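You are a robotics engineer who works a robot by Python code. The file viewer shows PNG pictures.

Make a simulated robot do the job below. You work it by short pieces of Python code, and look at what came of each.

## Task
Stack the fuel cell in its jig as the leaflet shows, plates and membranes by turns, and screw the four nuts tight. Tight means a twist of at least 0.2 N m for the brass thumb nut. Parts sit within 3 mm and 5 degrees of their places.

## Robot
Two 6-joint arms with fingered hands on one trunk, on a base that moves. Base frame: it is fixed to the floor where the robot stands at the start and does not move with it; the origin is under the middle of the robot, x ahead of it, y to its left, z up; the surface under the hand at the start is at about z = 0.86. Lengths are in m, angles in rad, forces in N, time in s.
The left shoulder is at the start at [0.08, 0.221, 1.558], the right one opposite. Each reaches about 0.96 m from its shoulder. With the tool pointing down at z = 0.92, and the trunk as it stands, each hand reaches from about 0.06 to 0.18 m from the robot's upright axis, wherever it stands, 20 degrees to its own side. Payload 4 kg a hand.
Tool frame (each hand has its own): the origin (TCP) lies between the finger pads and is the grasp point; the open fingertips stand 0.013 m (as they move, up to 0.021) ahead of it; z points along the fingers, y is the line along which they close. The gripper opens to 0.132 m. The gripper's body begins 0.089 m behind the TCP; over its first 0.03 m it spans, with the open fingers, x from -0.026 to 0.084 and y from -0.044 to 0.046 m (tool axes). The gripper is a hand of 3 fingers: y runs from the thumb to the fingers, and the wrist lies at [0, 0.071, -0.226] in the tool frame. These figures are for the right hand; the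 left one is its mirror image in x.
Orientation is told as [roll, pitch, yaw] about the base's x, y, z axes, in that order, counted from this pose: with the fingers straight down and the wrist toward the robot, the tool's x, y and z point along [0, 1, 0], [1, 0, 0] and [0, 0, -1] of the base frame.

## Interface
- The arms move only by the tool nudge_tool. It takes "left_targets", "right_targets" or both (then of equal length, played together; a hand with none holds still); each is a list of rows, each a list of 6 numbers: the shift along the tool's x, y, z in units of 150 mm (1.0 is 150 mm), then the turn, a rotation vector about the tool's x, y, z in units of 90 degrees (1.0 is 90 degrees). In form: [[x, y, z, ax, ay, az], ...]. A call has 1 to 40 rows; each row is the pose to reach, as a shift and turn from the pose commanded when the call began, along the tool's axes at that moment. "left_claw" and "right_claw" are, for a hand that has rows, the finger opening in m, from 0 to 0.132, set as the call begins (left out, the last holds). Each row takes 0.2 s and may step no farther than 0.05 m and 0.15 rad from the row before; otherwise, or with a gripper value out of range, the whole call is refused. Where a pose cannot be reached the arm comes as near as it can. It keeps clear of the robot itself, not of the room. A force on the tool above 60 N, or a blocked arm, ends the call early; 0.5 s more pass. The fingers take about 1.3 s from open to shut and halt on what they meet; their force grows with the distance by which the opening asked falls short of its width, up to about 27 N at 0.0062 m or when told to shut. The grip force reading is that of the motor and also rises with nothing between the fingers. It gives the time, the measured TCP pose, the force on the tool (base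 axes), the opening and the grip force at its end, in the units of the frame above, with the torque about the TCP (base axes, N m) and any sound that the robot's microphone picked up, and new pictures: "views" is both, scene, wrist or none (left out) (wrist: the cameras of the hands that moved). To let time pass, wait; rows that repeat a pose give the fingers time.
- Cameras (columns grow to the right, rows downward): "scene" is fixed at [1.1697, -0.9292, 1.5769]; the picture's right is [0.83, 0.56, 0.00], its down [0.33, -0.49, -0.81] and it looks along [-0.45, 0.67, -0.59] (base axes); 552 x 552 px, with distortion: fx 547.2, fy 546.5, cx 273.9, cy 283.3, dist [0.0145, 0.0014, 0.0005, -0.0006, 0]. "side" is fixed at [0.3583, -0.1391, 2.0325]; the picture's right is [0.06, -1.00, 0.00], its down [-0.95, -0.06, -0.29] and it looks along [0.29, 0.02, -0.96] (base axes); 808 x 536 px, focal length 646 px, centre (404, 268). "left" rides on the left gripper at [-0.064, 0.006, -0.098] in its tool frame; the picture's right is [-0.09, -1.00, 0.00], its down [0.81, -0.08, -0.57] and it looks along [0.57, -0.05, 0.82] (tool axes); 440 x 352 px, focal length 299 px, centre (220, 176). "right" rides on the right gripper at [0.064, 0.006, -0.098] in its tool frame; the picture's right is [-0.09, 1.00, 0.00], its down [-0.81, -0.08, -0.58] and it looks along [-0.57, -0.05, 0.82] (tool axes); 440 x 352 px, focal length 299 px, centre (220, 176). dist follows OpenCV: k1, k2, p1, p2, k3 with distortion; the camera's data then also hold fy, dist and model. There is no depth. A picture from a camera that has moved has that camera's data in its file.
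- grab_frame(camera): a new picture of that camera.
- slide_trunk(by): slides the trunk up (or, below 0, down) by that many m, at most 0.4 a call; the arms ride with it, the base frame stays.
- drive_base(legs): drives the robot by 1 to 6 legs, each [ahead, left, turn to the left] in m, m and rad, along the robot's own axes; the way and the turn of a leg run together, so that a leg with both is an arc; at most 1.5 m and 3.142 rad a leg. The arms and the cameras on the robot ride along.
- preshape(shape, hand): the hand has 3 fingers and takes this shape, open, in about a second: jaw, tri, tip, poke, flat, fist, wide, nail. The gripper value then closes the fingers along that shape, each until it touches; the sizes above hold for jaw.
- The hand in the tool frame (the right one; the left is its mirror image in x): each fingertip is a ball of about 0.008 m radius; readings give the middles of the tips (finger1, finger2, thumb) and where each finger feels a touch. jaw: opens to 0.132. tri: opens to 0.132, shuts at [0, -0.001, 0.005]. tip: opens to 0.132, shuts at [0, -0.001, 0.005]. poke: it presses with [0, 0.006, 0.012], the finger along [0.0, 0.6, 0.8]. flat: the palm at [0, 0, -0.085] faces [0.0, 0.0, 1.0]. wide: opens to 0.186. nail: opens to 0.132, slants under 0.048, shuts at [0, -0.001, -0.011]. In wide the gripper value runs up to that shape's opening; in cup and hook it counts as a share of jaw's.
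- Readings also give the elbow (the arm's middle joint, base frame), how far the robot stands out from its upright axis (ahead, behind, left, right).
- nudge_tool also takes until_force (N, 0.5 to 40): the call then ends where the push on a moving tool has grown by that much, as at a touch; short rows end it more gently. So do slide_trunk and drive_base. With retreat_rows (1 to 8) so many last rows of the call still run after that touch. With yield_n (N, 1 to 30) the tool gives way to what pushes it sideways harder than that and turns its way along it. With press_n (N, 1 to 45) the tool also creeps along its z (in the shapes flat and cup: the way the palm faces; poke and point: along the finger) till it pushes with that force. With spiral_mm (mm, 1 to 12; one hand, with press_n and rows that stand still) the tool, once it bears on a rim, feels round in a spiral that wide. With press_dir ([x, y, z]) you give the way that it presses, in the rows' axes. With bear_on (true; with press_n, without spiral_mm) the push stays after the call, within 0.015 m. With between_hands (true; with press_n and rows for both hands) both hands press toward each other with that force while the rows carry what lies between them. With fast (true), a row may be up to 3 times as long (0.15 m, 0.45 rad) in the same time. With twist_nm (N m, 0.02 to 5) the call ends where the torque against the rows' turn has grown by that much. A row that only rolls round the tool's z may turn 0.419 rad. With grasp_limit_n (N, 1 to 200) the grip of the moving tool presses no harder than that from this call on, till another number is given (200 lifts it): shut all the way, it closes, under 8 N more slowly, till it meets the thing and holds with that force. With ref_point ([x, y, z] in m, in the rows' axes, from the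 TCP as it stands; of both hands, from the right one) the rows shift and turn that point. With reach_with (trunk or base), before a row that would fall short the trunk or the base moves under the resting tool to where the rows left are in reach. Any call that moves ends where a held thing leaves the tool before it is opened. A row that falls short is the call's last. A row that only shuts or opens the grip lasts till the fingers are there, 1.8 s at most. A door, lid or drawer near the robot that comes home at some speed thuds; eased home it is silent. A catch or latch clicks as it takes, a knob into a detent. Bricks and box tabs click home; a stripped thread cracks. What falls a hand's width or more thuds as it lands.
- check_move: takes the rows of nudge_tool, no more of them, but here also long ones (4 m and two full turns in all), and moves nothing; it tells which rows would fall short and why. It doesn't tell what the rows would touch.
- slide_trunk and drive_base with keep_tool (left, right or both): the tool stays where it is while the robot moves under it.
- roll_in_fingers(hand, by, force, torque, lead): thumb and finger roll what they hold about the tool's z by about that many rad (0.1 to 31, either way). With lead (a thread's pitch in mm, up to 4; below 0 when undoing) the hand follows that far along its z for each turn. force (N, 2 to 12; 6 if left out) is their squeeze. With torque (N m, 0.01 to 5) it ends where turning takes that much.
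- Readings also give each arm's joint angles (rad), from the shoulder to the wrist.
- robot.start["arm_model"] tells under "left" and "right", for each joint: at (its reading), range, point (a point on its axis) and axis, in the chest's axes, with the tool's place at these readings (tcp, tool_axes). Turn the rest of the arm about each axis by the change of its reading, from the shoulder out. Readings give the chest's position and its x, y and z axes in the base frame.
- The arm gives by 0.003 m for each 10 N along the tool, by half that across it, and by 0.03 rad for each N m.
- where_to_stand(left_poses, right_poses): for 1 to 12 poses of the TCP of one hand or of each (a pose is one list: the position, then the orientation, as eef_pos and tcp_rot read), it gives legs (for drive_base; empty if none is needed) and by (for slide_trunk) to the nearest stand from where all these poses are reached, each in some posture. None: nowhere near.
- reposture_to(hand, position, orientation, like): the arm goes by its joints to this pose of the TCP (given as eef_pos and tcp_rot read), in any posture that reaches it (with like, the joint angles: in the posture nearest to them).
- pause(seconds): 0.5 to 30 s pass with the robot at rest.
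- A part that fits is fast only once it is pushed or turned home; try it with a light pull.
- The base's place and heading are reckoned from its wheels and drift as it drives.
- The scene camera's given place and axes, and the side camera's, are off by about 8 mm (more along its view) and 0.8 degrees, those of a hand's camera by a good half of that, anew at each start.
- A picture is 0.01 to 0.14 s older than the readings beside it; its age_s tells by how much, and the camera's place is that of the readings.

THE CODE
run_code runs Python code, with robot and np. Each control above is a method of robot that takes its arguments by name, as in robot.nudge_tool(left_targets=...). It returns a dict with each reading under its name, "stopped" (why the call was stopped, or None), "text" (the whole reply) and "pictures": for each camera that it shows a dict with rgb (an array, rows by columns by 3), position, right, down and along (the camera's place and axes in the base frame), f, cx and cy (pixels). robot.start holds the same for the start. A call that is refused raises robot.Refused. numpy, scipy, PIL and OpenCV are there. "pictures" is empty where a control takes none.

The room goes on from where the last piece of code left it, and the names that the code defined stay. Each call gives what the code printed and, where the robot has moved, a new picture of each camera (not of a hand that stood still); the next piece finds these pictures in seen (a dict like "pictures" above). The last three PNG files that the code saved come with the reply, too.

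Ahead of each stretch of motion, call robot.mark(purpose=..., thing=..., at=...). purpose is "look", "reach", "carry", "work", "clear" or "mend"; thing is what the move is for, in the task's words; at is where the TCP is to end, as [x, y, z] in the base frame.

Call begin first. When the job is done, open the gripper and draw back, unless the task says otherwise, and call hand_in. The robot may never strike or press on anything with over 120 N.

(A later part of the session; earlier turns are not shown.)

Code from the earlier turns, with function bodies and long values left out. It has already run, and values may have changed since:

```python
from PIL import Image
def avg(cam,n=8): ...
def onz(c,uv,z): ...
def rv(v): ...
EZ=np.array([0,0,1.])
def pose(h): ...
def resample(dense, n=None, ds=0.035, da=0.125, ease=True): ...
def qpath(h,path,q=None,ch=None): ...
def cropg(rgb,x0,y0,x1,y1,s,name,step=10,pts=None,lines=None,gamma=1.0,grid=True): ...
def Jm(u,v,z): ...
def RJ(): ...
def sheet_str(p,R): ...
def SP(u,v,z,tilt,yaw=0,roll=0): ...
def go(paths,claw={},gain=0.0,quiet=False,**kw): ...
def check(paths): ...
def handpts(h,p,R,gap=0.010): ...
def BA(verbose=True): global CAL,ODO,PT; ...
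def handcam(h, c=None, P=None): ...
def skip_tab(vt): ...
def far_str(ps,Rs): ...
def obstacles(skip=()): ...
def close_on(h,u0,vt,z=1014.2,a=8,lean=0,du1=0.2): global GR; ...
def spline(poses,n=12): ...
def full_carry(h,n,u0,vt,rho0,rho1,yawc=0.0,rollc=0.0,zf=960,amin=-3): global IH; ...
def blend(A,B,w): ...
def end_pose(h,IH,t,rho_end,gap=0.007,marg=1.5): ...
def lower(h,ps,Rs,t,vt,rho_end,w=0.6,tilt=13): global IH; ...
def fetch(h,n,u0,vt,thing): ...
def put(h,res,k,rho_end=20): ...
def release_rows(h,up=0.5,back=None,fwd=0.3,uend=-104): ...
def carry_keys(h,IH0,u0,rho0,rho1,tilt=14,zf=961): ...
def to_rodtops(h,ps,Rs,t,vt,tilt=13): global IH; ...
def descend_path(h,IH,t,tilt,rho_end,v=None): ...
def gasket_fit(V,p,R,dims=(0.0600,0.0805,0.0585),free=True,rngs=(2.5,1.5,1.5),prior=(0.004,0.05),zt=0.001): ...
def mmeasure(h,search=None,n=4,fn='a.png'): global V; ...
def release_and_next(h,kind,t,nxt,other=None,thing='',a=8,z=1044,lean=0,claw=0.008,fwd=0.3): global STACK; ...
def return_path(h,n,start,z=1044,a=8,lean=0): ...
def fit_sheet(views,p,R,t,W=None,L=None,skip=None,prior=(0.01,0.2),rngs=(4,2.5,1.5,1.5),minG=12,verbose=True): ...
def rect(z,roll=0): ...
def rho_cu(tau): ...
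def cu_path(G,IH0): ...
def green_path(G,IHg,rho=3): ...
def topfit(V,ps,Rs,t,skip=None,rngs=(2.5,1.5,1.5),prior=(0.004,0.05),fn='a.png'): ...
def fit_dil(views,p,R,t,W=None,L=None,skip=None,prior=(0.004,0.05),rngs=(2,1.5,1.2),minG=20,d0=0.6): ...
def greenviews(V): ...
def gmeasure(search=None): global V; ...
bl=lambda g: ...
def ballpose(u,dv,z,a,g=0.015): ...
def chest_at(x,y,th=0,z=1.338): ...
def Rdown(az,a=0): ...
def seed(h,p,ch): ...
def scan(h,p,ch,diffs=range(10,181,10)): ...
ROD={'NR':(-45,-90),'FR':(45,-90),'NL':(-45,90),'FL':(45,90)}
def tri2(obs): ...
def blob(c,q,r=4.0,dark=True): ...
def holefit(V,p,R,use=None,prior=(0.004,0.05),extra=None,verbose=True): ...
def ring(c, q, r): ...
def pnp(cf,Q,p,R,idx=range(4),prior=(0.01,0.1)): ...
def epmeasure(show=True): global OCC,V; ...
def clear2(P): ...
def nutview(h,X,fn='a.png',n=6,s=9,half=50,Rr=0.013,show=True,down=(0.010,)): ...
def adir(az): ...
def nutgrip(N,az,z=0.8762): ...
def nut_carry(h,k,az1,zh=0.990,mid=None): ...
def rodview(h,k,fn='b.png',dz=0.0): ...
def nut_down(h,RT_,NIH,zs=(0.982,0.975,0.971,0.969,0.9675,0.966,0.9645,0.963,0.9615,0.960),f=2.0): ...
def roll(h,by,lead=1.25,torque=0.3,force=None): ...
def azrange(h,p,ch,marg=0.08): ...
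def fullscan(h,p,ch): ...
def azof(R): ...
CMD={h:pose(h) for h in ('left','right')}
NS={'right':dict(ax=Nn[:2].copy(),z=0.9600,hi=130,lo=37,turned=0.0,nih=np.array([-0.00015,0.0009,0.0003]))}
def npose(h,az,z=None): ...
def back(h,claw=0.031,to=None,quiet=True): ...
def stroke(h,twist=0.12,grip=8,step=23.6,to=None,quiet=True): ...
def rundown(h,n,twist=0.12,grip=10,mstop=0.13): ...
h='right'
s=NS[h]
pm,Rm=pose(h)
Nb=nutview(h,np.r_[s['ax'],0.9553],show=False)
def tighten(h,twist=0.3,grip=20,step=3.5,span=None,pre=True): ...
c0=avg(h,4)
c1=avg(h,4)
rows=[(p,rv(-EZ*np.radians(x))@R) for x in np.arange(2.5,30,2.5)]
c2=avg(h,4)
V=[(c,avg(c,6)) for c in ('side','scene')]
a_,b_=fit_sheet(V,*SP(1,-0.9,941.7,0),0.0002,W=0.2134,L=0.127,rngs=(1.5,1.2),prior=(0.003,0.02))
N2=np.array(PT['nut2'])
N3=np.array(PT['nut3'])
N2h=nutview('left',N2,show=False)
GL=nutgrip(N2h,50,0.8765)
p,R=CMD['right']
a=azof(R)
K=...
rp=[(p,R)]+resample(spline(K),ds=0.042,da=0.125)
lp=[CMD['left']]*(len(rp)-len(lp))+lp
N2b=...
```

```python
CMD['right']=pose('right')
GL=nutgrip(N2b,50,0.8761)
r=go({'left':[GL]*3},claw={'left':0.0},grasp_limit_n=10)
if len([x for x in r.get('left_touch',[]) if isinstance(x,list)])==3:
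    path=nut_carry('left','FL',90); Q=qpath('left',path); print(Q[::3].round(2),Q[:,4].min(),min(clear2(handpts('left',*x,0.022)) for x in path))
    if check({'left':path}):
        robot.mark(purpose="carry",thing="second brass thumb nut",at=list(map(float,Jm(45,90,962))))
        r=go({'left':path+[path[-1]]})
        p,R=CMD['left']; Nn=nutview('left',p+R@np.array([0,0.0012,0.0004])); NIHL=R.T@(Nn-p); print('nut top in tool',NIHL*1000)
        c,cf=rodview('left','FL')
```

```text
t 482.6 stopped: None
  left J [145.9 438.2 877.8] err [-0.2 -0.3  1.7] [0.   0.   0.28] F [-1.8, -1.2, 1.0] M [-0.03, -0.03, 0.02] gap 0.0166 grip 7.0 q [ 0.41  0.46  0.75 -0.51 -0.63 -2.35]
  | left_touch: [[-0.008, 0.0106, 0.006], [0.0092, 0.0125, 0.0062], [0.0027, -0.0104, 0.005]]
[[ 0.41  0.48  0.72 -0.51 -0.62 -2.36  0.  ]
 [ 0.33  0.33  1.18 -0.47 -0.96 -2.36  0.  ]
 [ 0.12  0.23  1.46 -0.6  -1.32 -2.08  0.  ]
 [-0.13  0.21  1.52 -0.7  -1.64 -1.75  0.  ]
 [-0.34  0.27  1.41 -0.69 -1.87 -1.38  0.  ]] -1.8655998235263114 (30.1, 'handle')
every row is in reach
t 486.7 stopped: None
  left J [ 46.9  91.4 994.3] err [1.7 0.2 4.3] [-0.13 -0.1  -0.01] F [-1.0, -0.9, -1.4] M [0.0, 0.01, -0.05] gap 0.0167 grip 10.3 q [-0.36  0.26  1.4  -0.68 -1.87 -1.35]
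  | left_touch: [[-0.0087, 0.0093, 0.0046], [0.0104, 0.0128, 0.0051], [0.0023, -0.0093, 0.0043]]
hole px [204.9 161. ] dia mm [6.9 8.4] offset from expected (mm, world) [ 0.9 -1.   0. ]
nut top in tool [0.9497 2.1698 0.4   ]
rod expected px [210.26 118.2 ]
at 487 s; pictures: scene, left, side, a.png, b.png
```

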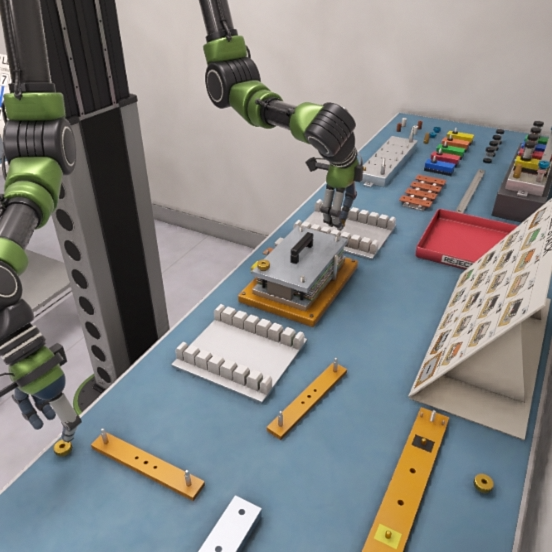

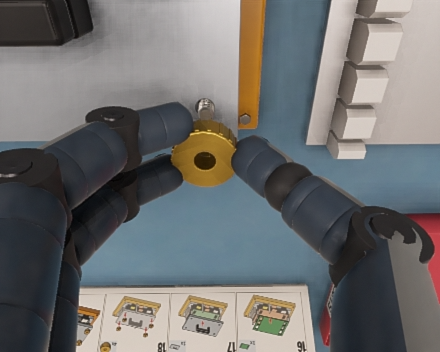

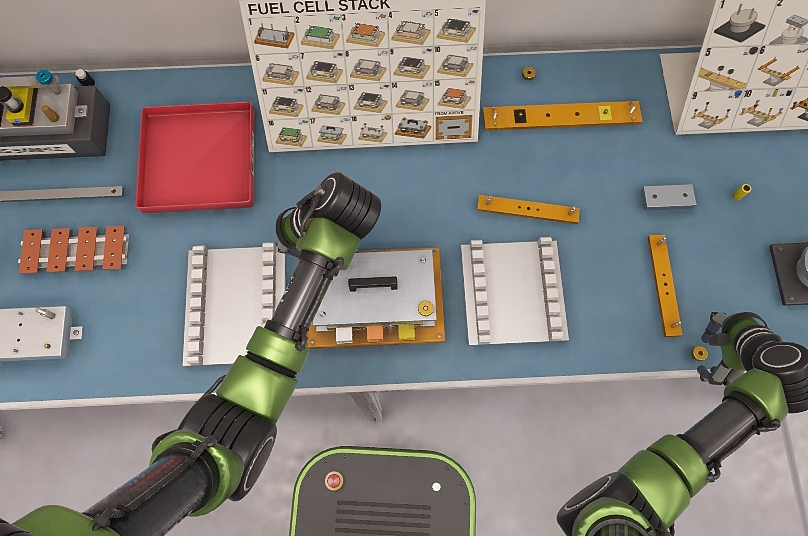

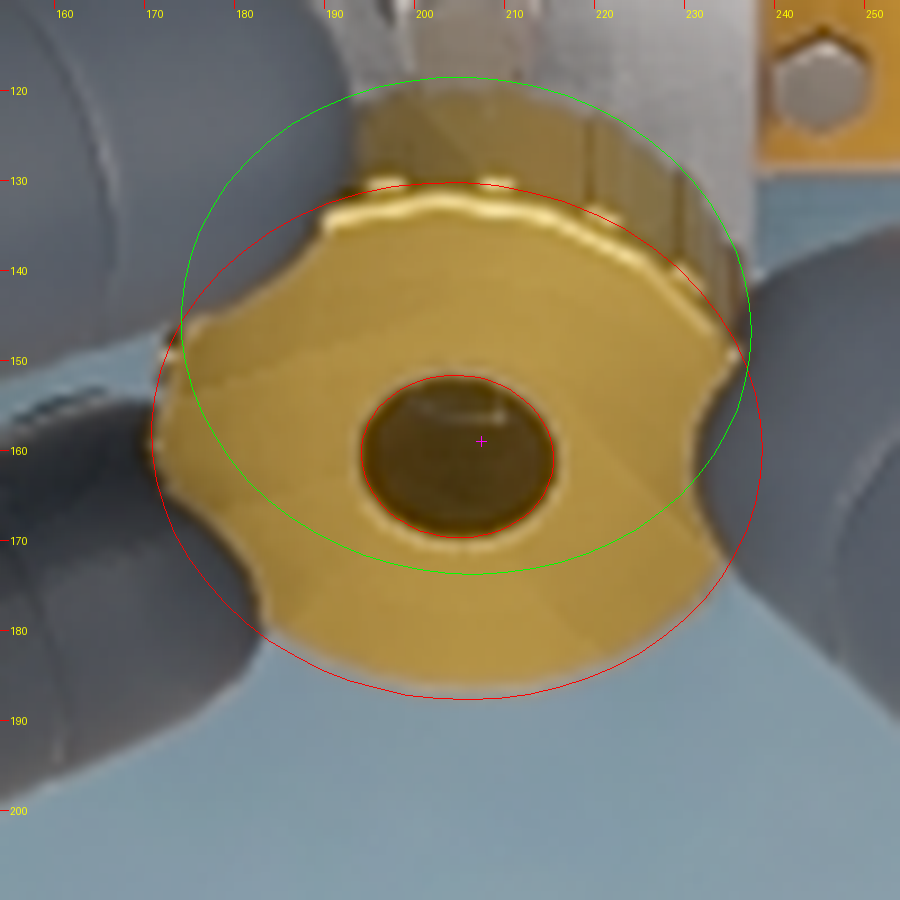

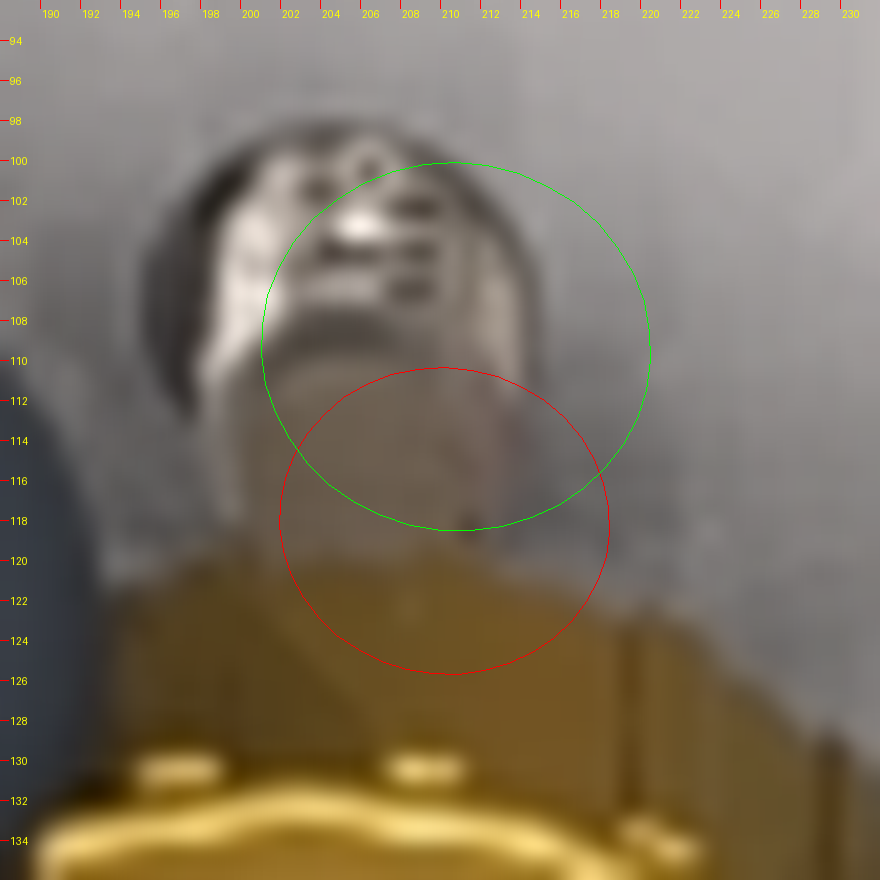

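```python
p,R=CMD['left']; cf=handcam('left')
Nn=onz(cf,(204.9,161.0),p[2]-0.0018); NIHL=R.T@(Nn-p); print(NIHL*1000)
RT_=onz(cf,(206.2,115.7),0.9523-0.0025); print((RT_-Jm(*ROD['FL'],952.3))*1000)
r,xy=nut_down('left',RT_,NIHL,zs=(0.980,0.973,0.968,0.9655,0.9635,0.962,0.9605,0.959,0.9575))
print('target xy',xy,'now',CMD['left'][0])
p,R=CMD['left']; Nn=nutview('left',p+R@NIHL)
```

```text
[1.8606 2.1604 1.8   ]
[ 0.0092 -2.0688 -2.5   ]
t 488.5 stopped: stopped in row 5 (left hand): the force on the tool changed by as much as was asked; the commanded pose now lies on the row's line, as far along as the tool got
  left J [ 43.9  90.8 970.8] err [ 0.7  0.5 13.3] [-0.13 -0.1  -0.01] F [-0.8, -0.2, -0.1] M [-0.03, -0.03, 0.0] gap 0.0169 grip 10.1 q [-0.36  0.26  1.34 -0.67 -1.82 -1.31]
  | left_touch: [[-0.0096, 0.0102, 0.0057], [0.0098, 0.0129, 0.0049], [0.0021, -0.0101, 0.005]]
  | stopped in row 5 (left hand): the force on the tool changed by as much as was asked; the commanded pose now lies on the row's line, as far along as the tool got
target xy [0.694  0.0237] now [0.6947 0.0242 0.9708]
hole px [204.9 161. ] dia mm [7.  8.6] offset from expected (mm, world) [-0. -0.  0.]
at 489 s; pictures: scene, left, side, a.png
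```

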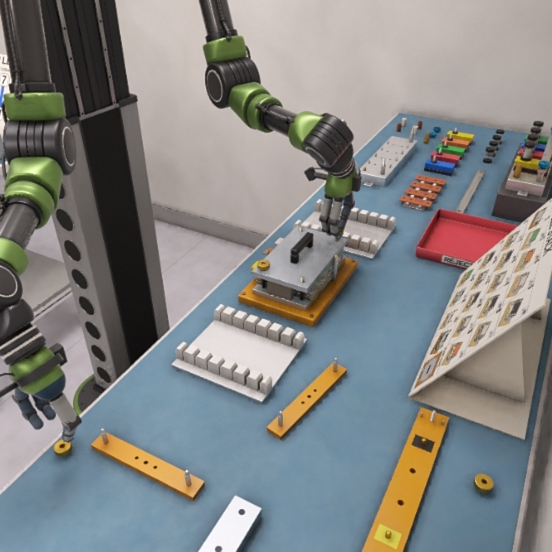

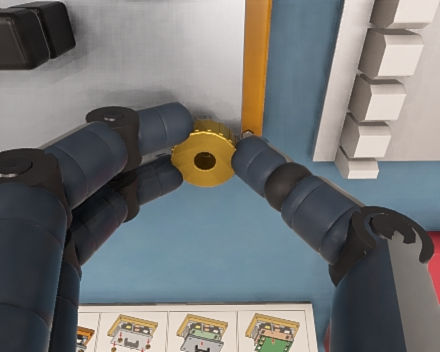

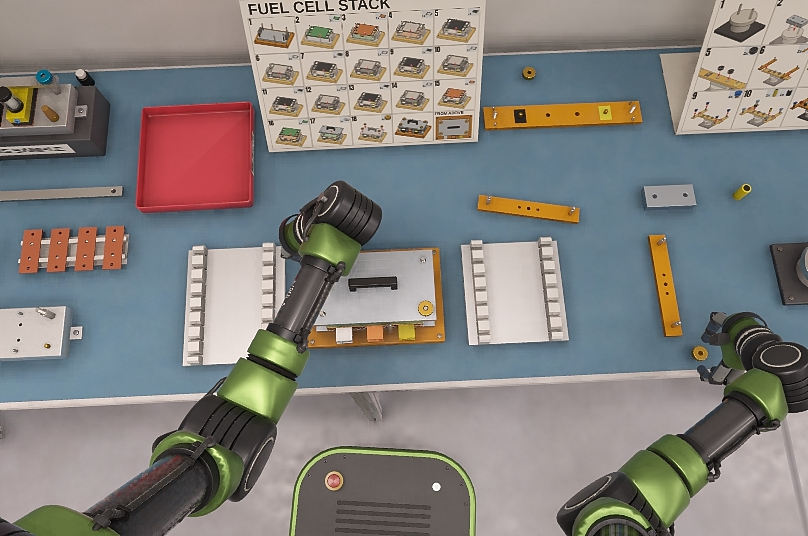

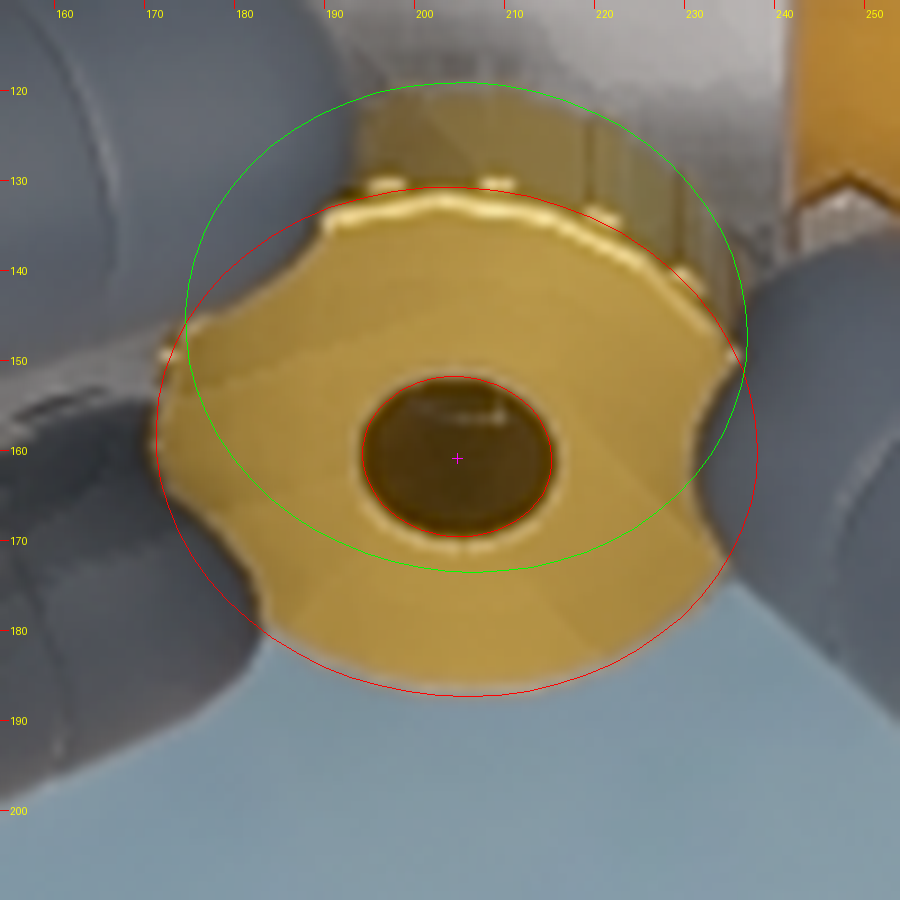

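```python
p,R=CMD['left']
r=go({'left':[(p-EZ*d/1000,R) for d in (1.5,3,4.5,6,7,8,9,10)]},until_force=3)
p,R=CMD['left']; Nn=nutview('left',p+R@NIHL)
```

```text
t 490.8 stopped: stopped in row 8 (left hand): the force on the tool changed by as much as was asked; the commanded pose now lies on the row's line, as far along as the tool got
  left J [ 44.   89.5 963.1] err [ 0.1 -1.2  2.3] [ 0.01  0.11 -0.  ] F [-0.9, 0.4, 0.5] M [-0.03, -0.06, -0.05] gap 0.0162 grip 10.3 q [-0.36  0.26  1.32 -0.66 -1.8  -1.3 ]
  | left_touch: [[-0.0091, 0.0104, 0.0049], [0.0094, 0.0127, 0.0048], [0.0025, -0.0102, 0.0043]]
  | stopped in row 8 (left hand): the force on the tool changed by as much as was asked; the commanded pose now lies on the row's line, as far along as the tool got
hole px [205.  160.8] dia mm [7.2 8.6] offset from expected (mm, world) [-0.1  0.   0. ]
at 491 s; pictures: scene, left, side, a.png
```

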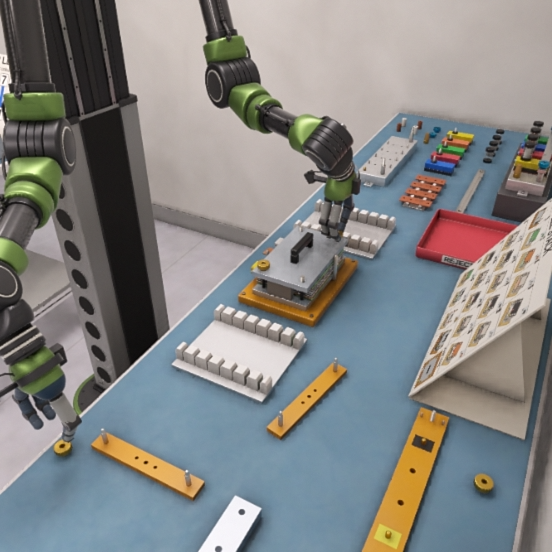

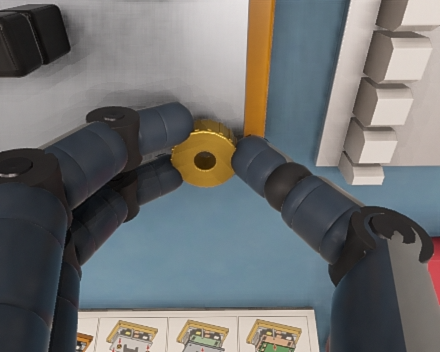

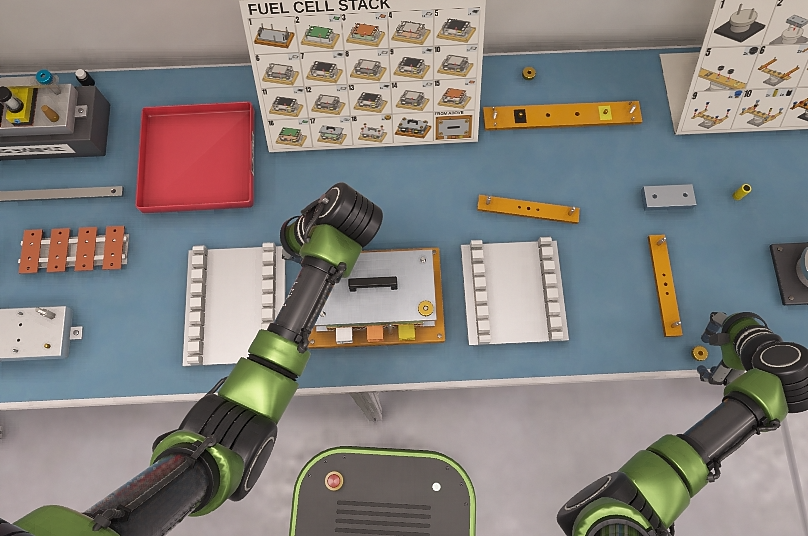

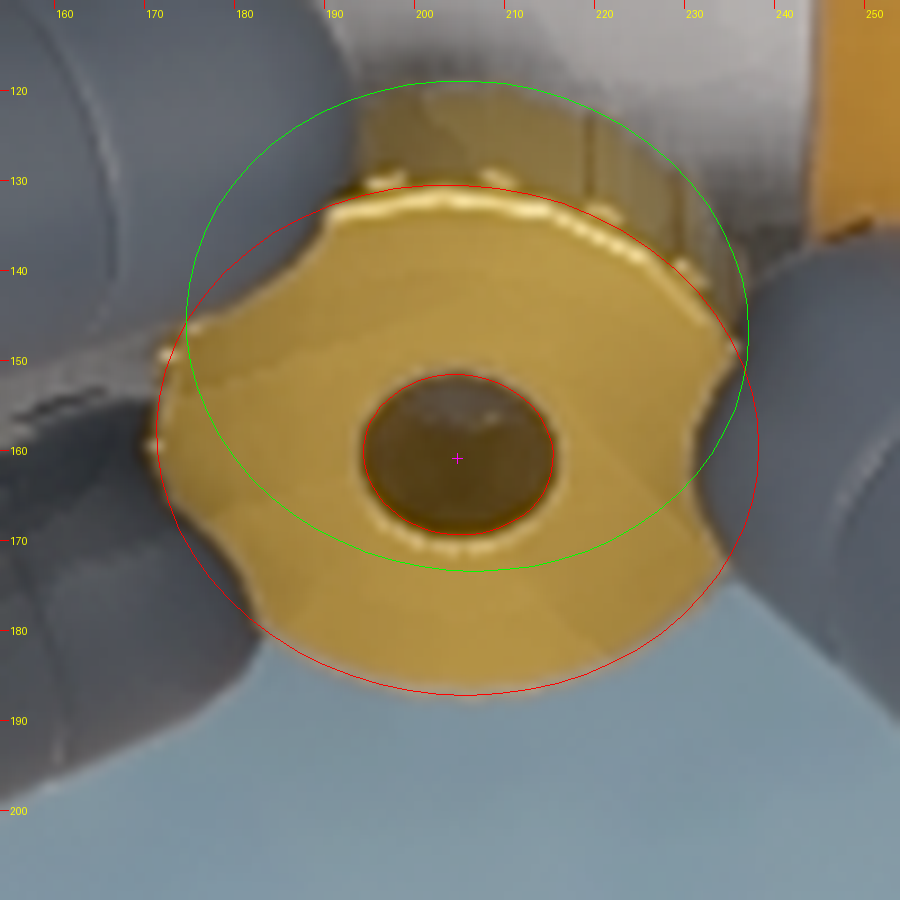

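```python
h='left'; p,R=CMD[h]
NS[h]=dict(ax=(p+R@NIHL)[:2].copy(),z=p[2]-0.0018-0.0004,hi=98,lo=4,turned=0.0,nih=NIHL.copy())
robot.mark(purpose="work",thing="second brass thumb nut",at=list(map(float,Jm(45,90,957))))
s=NS[h]; a=azof(R)
rows=[npose(h,x,s['z']-0.00125*(a-x)/360) for x in np.linspace(a,4,5)[1:]]
r=go({h:rows},twist_nm=0.12); d=a-azof(pose(h)[1]); s['turned']+=d; s['z']-=0.00125*d/360
if not r['stopped']:
    s['nih']=np.array([0.0,0.0012,0.0017])
    r=back(h,quiet=False)
Nb=nutview(h,np.r_[s['ax'],s['z']])
```

```text
t 492.1 stopped: None
  left J [ 47.5  89.3 962.6] err [-0.3  0.3  0.2] [ 0.34 -0.18  0.27] F [0.2, -1.2, 1.0] M [-0.03, 0.01, 0.03] gap 0.0163 grip 10.1 q [-0.27  0.03  1.61 -0.26 -0.98 -2.73]
  | left_touch: [[-0.0078, 0.0096, 0.0047], [0.0099, 0.0121, 0.0051], [0.0017, -0.0102, 0.0039]]
t 493.9 stopped: None
  left J [ 44.2  90.1 961.4] err [-1.3  1.7 -0.9] [ 0.06  0.   -0.16] F [0.3, 0.0, -0.1] M [-0.02, 0.0, 0.01] gap 0.031 grip 0.0 q [-0.36  0.3   1.27 -0.64 -1.87 -1.18]
hole px [204.1 159.1] dia mm [7.2 8.6] offset from expected (mm, world) [ 1.1 -1.2  0. ]
at 494 s; pictures: scene, left, side, a.png
```

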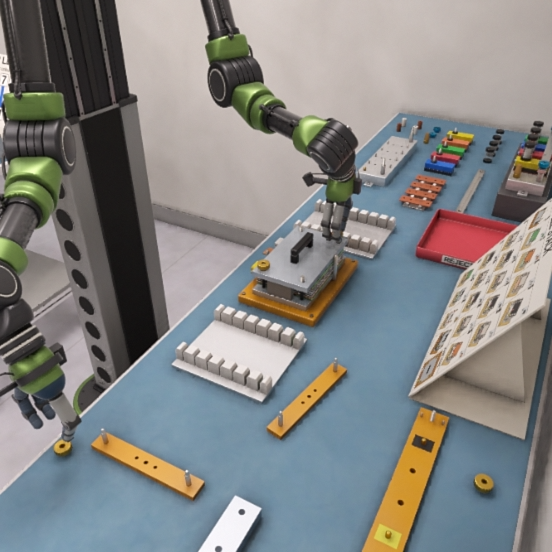

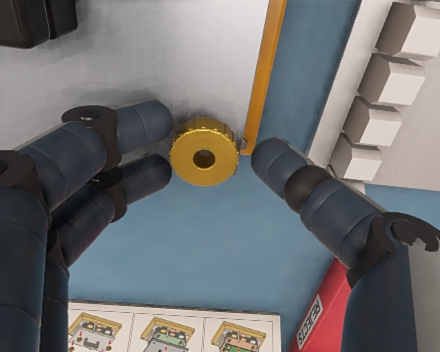

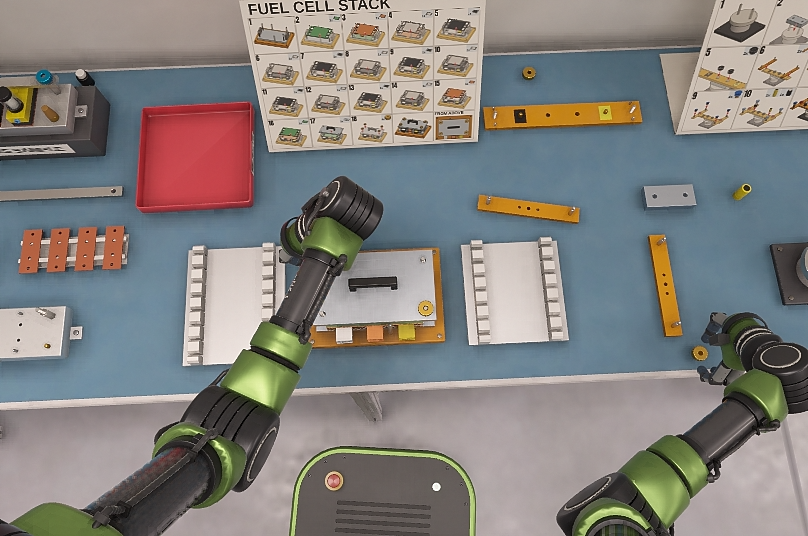

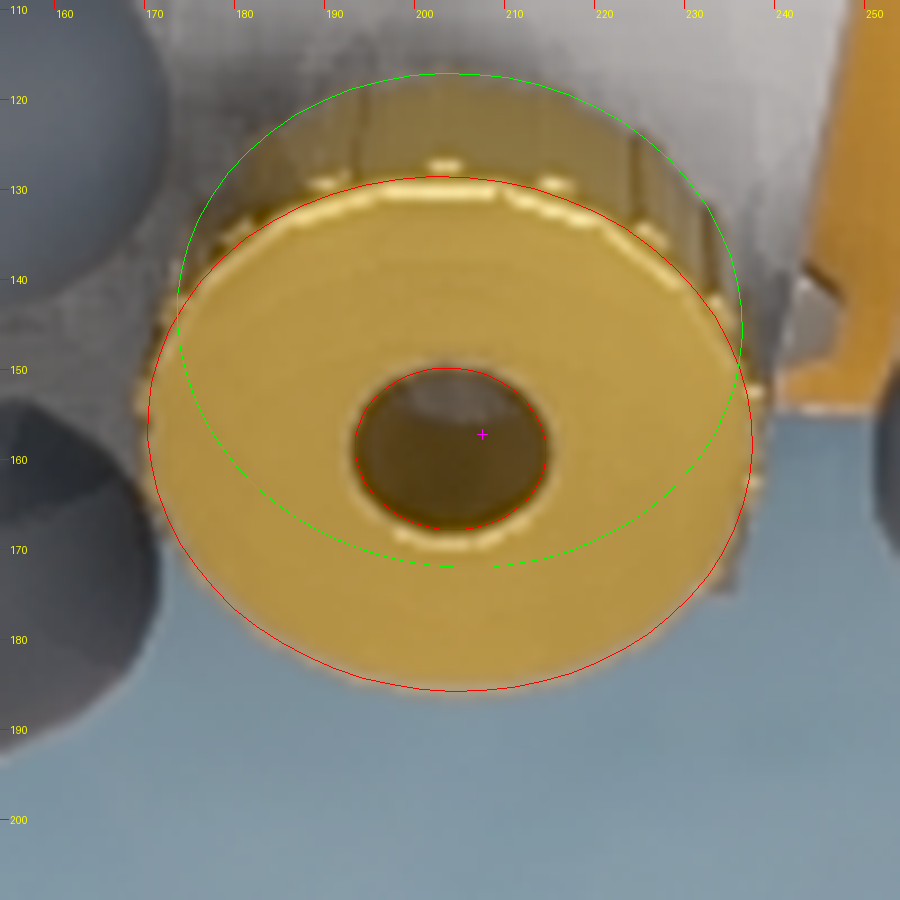

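```python
s['ax']=s['ax']+np.array([0.0007,-0.0010]); s['z']+=0.0004
def stroke(h,twist=0.12,grip=10,step=23.6,to=None,quiet=True):
    s=NS[h]; a=azof(CMD[h][1]); to=s['lo'] if to is None else to; n=int(np.ceil((a-to)/step))
    rows=[npose(h,a)]+[npose(h,x,s['z']-0.00125*(a-x)/360) for x in np.linspace(a,to,n+1)[1:]]
    r=go({h:rows},claw={h:0.0},grasp_limit_n=grip,twist_nm=twist,quiet=quiet)
    d=a-azof(pose(h)[1]); s['turned']+=d; s['z']-=0.00125*d/360
    print('   turned %.0f total %.0f'%(d,s['turned']),'F',r[h+'_ft_force'],'M',r[h+'_moment'],'grip',r[h+'_grip_force'],'gap',r[h+'_finger_gap'],'z',r[h+'_eef_pos'][2],'touch',r.get(h+'_touch'))
    return r
r=stroke(h)
if not r['stopped']: r=rundown(h,5)
Nb=nutview(h,np.r_[s['ax'],s['z']]); print(s)
```

```text
t 495.5 stopped: None
   turned 94 total 180 F [-2.1, -2.0, -0.8] M [-0.03, 0.05, 0.0] grip 10.4 gap 0.0182 z 0.9613 touch [[-0.0075, 0.0118, 0.0047], [0.0072, 0.0111, 0.0051], [0.0012, -0.01, 0.0031]]
t 498.0 stopped: None
t 500.4 stopped: None
   turned 94 total 274 F [-3.8, -2.2, -0.6] M [-0.02, 0.05, 0.03] grip 10.1 gap 0.0185 z 0.9606 touch [[-0.0082, 0.0111, 0.0042], [0.0074, 0.0109, 0.0056], [0.0009, -0.0094, 0.0033]]
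t 502.9 stopped: None
t 505.0 stopped: None
   turned 94 total 368 F [-1.9, -2.7, -0.9] M [-0.02, 0.08, 0.05] grip 10.6 gap 0.0159 z 0.9622 touch [[-0.0077, 0.0121, 0.0054], [0.0072, 0.0106, 0.005], [0.0011, -0.0094, 0.0043]]
t 507.4 stopped: None
t 509.9 stopped: None
   turned 94 total 462 F [-0.2, 0.2, 0.4] M [0.0, 0.01, 0.04] grip 9.7 gap 0.0167 z 0.9614 touch [[-0.0073, 0.0104, 0.0048], [0.0066, 0.0114, 0.0048], [0.0, -0.0108, 0.0036]]
t 512.3 stopped: None
t 514.4 stopped: None
   turned 94 total 556 F [-2.0, -1.9, 0.0] M [-0.07, 0.04, 0.04] grip 10.3 gap 0.0176 z 0.9609 touch [[-0.0079, 0.0122, 0.0046], [0.0073, 0.0108, 0.0046], [0.0008, -0.0103, 0.0033]]
t 517.0 stopped: None
t 519.4 stopped: None
   turned 94 total 650 F [-3.7, -1.5, 0.6] M [-0.01, 0.05, 0.0] grip 10.2 gap 0.0183 z 0.9607 touch [[-0.0081, 0.0122, 0.005], [0.0075, 0.0111, 0.005], [0.0003, -0.0102, 0.0025]]
hole px [206.3 157.5] dia mm [7.8 9.2] offset from expected (mm, world) [-0.5 -0.2  0. ]
{'ax': array([0.6975, 0.0198]), 'z': np.float64(0.9590445794756293), 'hi': 98, 'lo': 4, 'turned': np.float64(649.5611110186522), 'nih': array([0.    , 0.0012, 0.0017])}
at 519 s; pictures: scene, left, side, a.png
```

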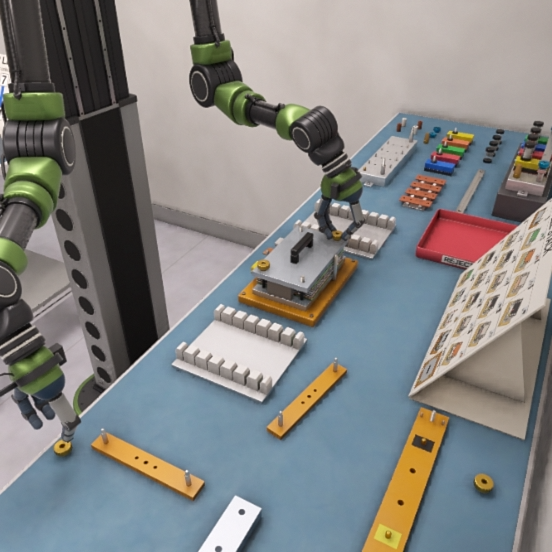

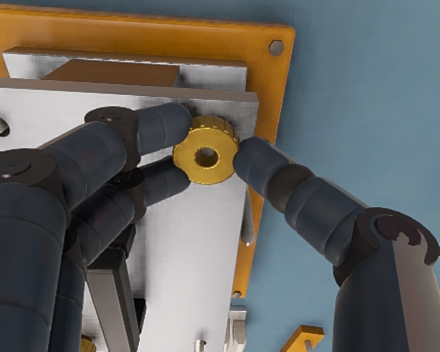

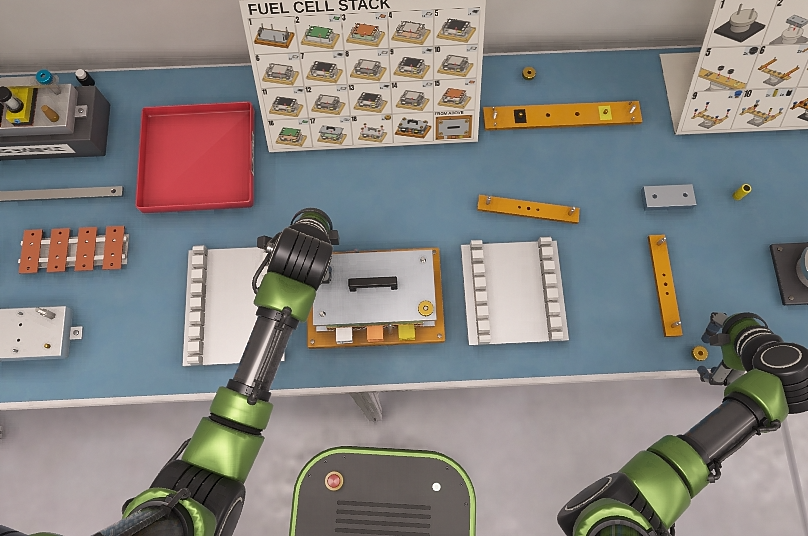

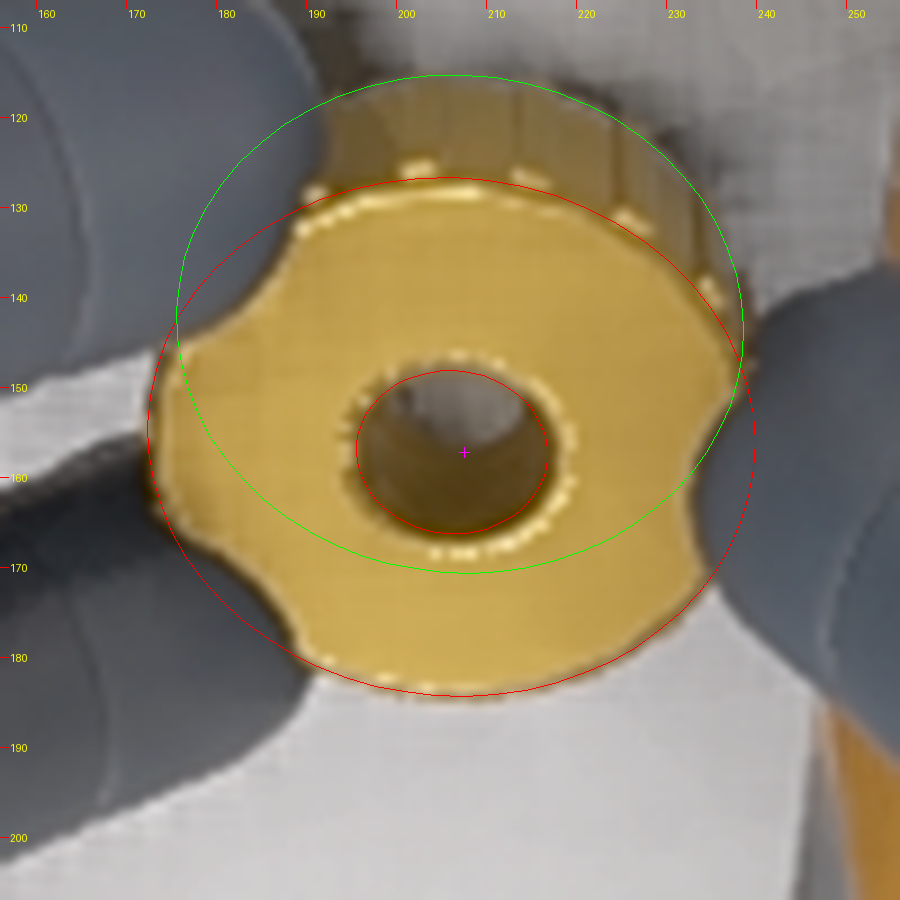

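```python
s['ax']=s['ax']+np.array([-0.0003,-0.0003])
r=rundown(h,8)
Nb=nutview(h,np.r_[s['ax'],s['z']]); print(s)
```

```text
t 521.9 stopped: None
t 523.9 stopped: None
   turned 94 total 744 F [-0.7, -1.0, 0.3] M [0.04, 0.06, 0.03] grip 7.1 gap 0.0153 z 0.9599 touch [[-0.0079, 0.0115, 0.0049], [0.007, 0.0109, 0.005], [-0.0004, -0.0097, 0.0038]]
t 526.4 stopped: None
t 528.6 stopped: None
   turned 94 total 837 F [-0.5, 0.4, 0.5] M [0.03, 0.06, 0.03] grip 6.9 gap 0.0147 z 0.9592 touch [[-0.0077, 0.0119, 0.006], [0.0072, 0.0115, 0.0045], [-0.0007, -0.0103, 0.0039]]
t 531.0 stopped: None
t 533.1 stopped: None
   turned 94 total 931 F [-2.5, -1.5, 0.5] M [-0.02, 0.07, 0.02] grip 9.5 gap 0.0143 z 0.9593 touch [[-0.008, 0.0115, 0.006], [0.0075, 0.0103, 0.0043], [0.0001, -0.0111, 0.0042]]
t 535.5 stopped: None
t 537.6 stopped: None
   turned 94 total 1025 F [-1.8, -1.2, 0.4] M [0.01, 0.04, 0.05] grip 6.8 gap 0.0138 z 0.9578 touch [[-0.0073, 0.0126, 0.0063], [0.0069, 0.0114, 0.005], [0.0004, -0.0099, 0.0037]]
t 540.1 stopped: None
t 542.1 stopped: None
   turned 94 total 1119 F [-0.7, 0.4, 0.1] M [-0.01, 0.04, 0.04] grip 10.2 gap 0.0144 z 0.9587 touch [[-0.0082, 0.0126, 0.0066], [0.0066, 0.0098, 0.0049], [0.0001, -0.0099, 0.0035]]
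t 544.6 stopped: None
t 546.6 stopped: None
   turned 94 total 1213 F [-0.2, -0.7, -0.1] M [-0.02, 0.05, 0.05] grip 10.0 gap 0.0158 z 0.9593 touch [[-0.008, 0.0119, 0.0054], [0.0069, 0.0109, 0.0047], [0.0003, -0.01, 0.0039]]
t 549.1 stopped: None
t 551.6 stopped: None
   turned 94 total 1307 F [-2.3, 1.5, -0.4] M [0.02, 0.05, 0.01] grip 10.3 gap 0.0174 z 0.959 touch [[-0.0073, 0.0121, 0.0047], [0.0069, 0.0104, 0.0055], [0.0, -0.01, 0.0034]]
t 554.0 stopped: None
t 556.5 stopped: None
   turned 94 total 1401 F [-4.0, 1.6, -0.1] M [-0.04, 0.04, 0.01] grip 10.1 gap 0.0175 z 0.9586 touch [[-0.0084, 0.0114, 0.0056], [0.0079, 0.0106, 0.0047], [-0.0002, -0.0116, 0.0028]]
hole px [207.7 156.8] dia mm [7.9 9.2] offset from expected (mm, world) [-0.   0.2  0. ]
{'ax': array([0.6972, 0.0195]), 'z': np.float64(0.9564357036694489), 'hi': 98, 'lo': 4, 'turned': np.float64(1400.9173431984932), 'nih': array([0.    , 0.0012, 0.0017])}
at 556 s; pictures: scene, side, a.png
```

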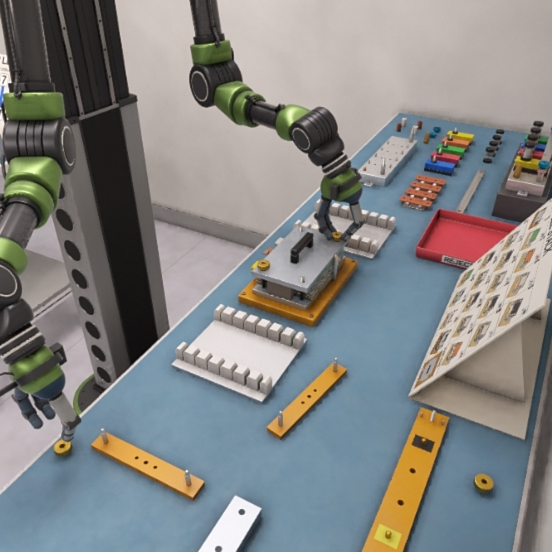

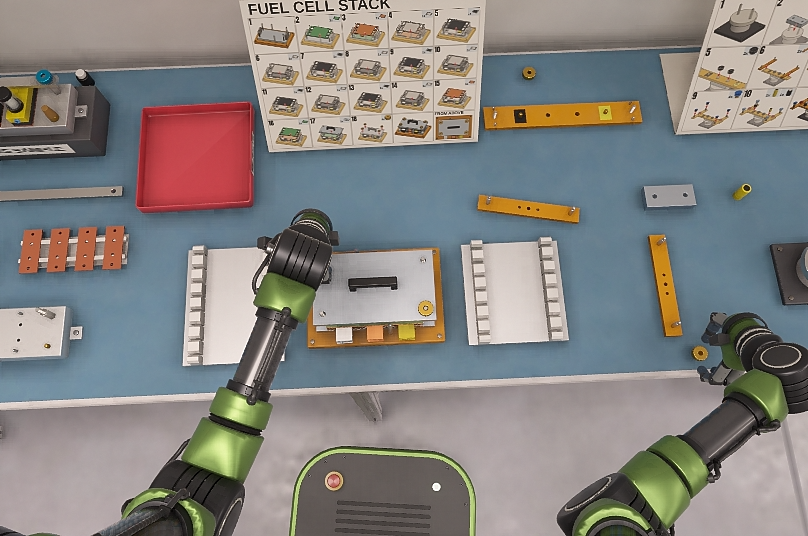

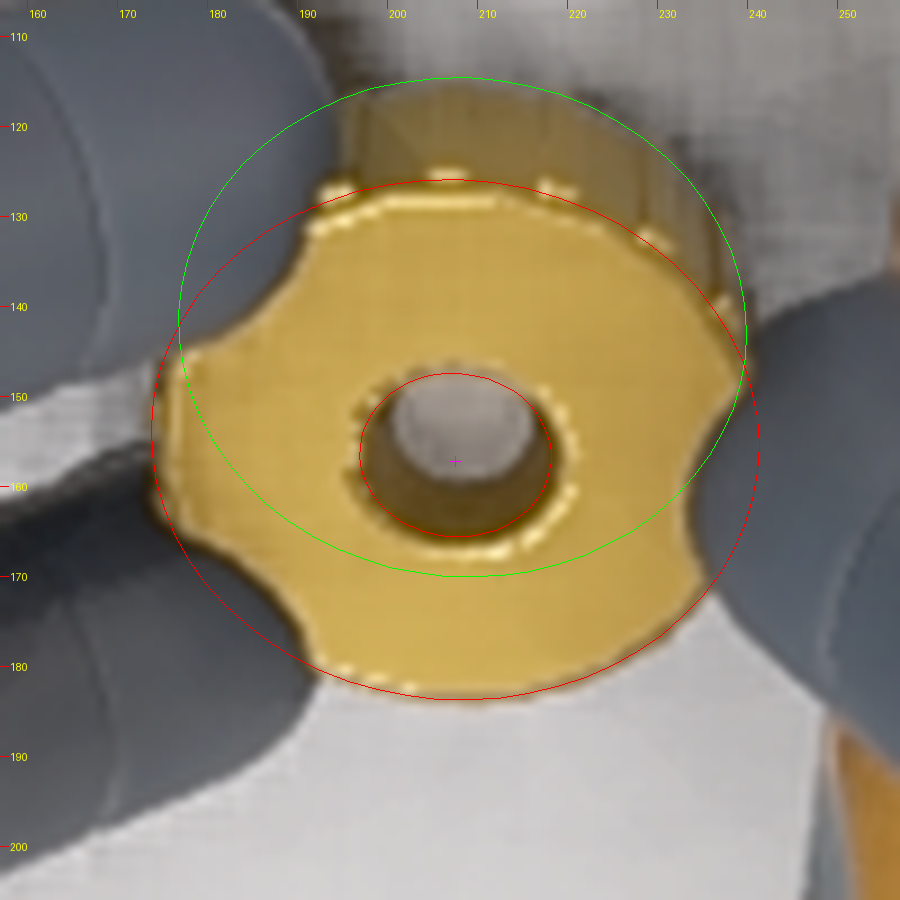

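```python
r=rundown(h,1)
def finish(h,n=3):
    for i in range(n):
        r=back(h)
        r=stroke(h,twist=0.3,grip=20,step=6)
        if r['stopped'] or r[h+'_moment'][2]>0.26: break
    return r
if not r['stopped']: r=finish(h)
Nb=nutview(h,np.r_[s['ax'],s['z']]); print(s)
```

```text
t 559.4 stopped: None
t 561.4 stopped: None
   turned 94 total 1495 F [0.1, -0.3, 0.5] M [0.0, 0.01, 0.06] grip 7.1 gap 0.0155 z 0.9571 touch [[-0.0079, 0.0117, 0.005], [0.0069, 0.0113, 0.0053], [0.0003, -0.0095, 0.0039]]
t 563.9 stopped: None
t 568.4 stopped: None
   turned 94 total 1588 F [-2.4, -0.3, 0.5] M [0.01, 0.01, 0.25] grip 20.1 gap 0.0171 z 0.9573 touch [[-0.0074, 0.0114, 0.0052], [0.008, 0.01, 0.0052], [0.0014, -0.011, 0.003]]
t 570.9 stopped: None
t 573.7 stopped: stopped in row 6 (left hand): the torque grew by the amount asked; the commanded pose is now the measured one
  left J [ 46.   87.9 956.3] err [-1.   2.1 -0.9] [ 0.22  0.   73.78] F [0.6, 2.0, -0.3] M [-0.03, 0.01, 0.24] gap 0.0169 grip 20.6 q [-0.38  0.23  1.34 -0.7  -1.67 -1.45]
  | stopped in row 6 (left hand): the torque grew by the amount asked; the commanded pose is now the measured one
   turned 20 total 1609 F [0.6, 2.0, -0.3] M [-0.03, 0.01, 0.24] grip 20.6 gap 0.0169 z 0.9563 touch [[-0.0087, 0.011, 0.0051], [0.0067, 0.0117, 0.0044], [0.0008, -0.0111, 0.003]]
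hole px [208.  158.3] dia mm [7.2 8.7] offset from expected (mm, world) [-0.5  1.1  0. ]
{'ax': array([0.6972, 0.0195]), 'z': np.float64(0.9557144353431847), 'hi': 98, 'lo': 4, 'turned': np.float64(1608.642621162592), 'nih': array([0.    , 0.0012, 0.0017])}
at 574 s; pictures: scene, left, side, a.png
```

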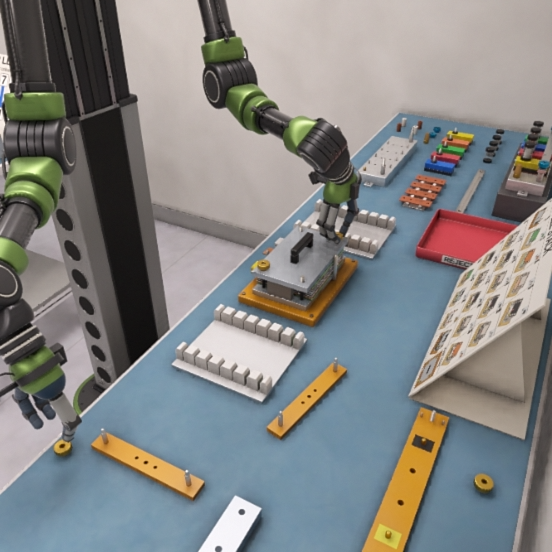

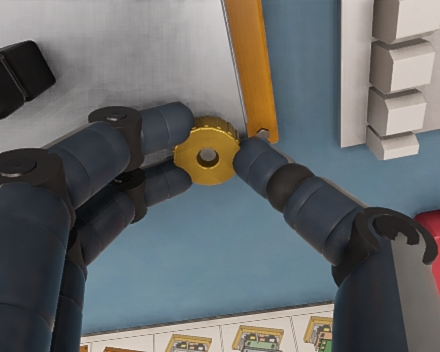

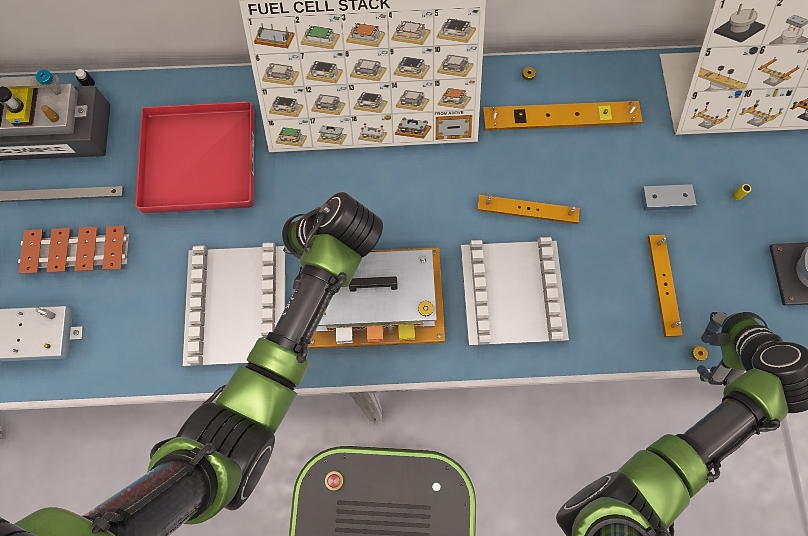

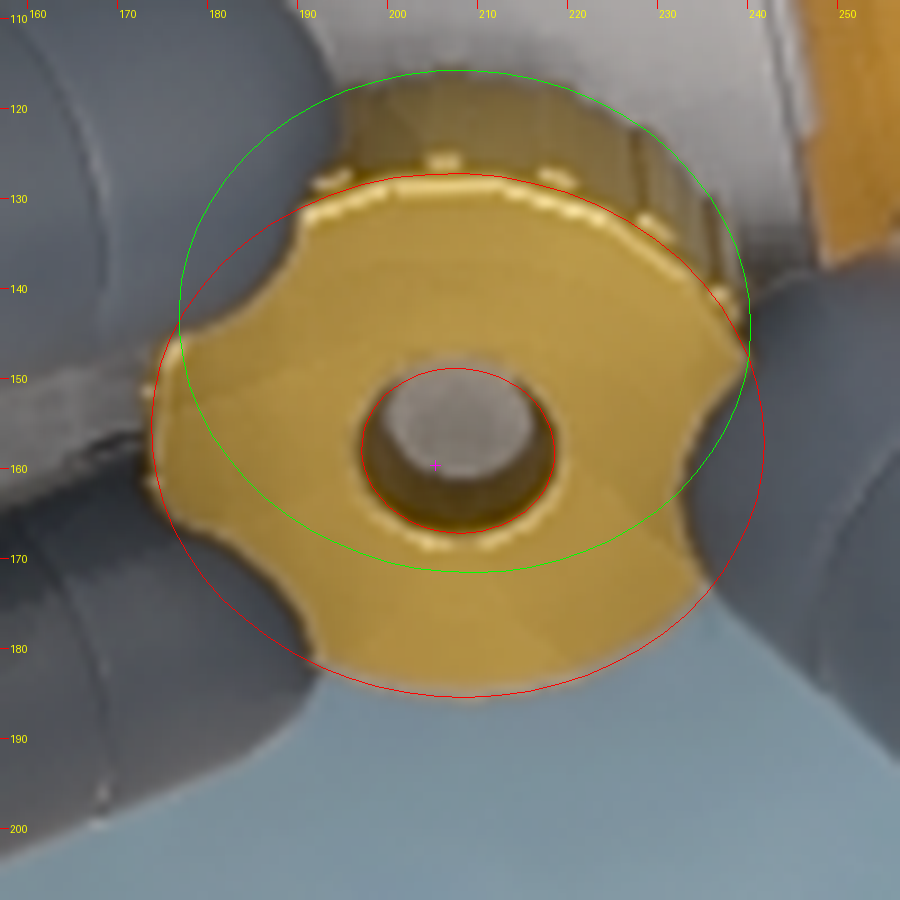

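```python
cf=handcam('right'); N3h=nutview('right',onz(cf,(214.8,124),0.8757),show=False); print((N3h-N3)*1000)
GR3=nutgrip(N3h,0,0.8762)
rp=resample(spline([CMD['right'],(GR3[0]+EZ*0.018,GR3[1]),GR3]),n=6)
p,R=CMD['left']
K=[(p,R),(p+EZ*0.028,R),(np.array([0.63,0.12,1.03]),Rdown(72,4)),(np.array([0.47,0.40,1.09]),Rdown(82,12))]
lp=[(p,R)]+resample(spline(K),ds=0.042,da=0.125)
rp=[CMD['right']]*(len(lp)-len(rp))+rp
print(qpath('left',lp)[::3].round(2),qpath('right',rp)[-1].round(2))
if check({'left':lp,'right':rp}):
    robot.mark(purpose="reach",thing="third brass thumb nut",at=list(map(float,GR3[0])))
    r=go({'left':lp+[lp[-1]],'right':rp+[rp[-1]]},claw={'left':0.04})
    CMD['left']=pose('left'); N3b=nutview('right',N3h)
```

```text
hole px [214.8 124.5] dia mm [8.2 9.3] offset from expected (mm, world) [0.  0.3 0. ]
[-0.7944 -4.9265  0.0188]
[[-0.37  0.24  1.32 -0.69 -1.66 -1.45  0.  ]
 [-0.32  0.12  1.63 -0.74 -1.74 -1.66  0.  ]
 [-0.15 -0.1   1.96 -0.78 -1.65 -1.89  0.  ]
 [ 0.14 -0.25  2.15 -0.75 -1.5  -2.09  0.  ]
 [ 0.53 -0.29  2.22 -0.65 -1.31 -2.32  0.  ]] [ 0.91  0.22  1.12  0.66 -0.97  1.96  0.  ]
every row is in reach
t 578.1 stopped: None
  left J [-135.9  491.7 1091.9] err [3.4 3.3 1.9] [-0.12  0.09 -0.71] F [-0.5, -0.2, 0.2] M [0.01, -0.02, -0.02] gap 0.041 grip 0.0 q [ 0.67 -0.27  2.22 -0.59 -1.25 -2.42]
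  right J [-131.1 -588.4  875.7] err [ 0.5 -1.2 -0.5] [0.08 0.16 0.21] F [0.2, 0.2, -0.4] M [0.0, -0.03, 0.01] gap 0.0409 grip 0.1 q [ 0.91  0.22  1.11  0.66 -0.97  1.95]
hole px [235.8 170.6] dia mm [7.4 9.3] offset from expected (mm, world) [0.2 0.1 0. ]
at 578 s; pictures: scene, right, left, side, a.png
```

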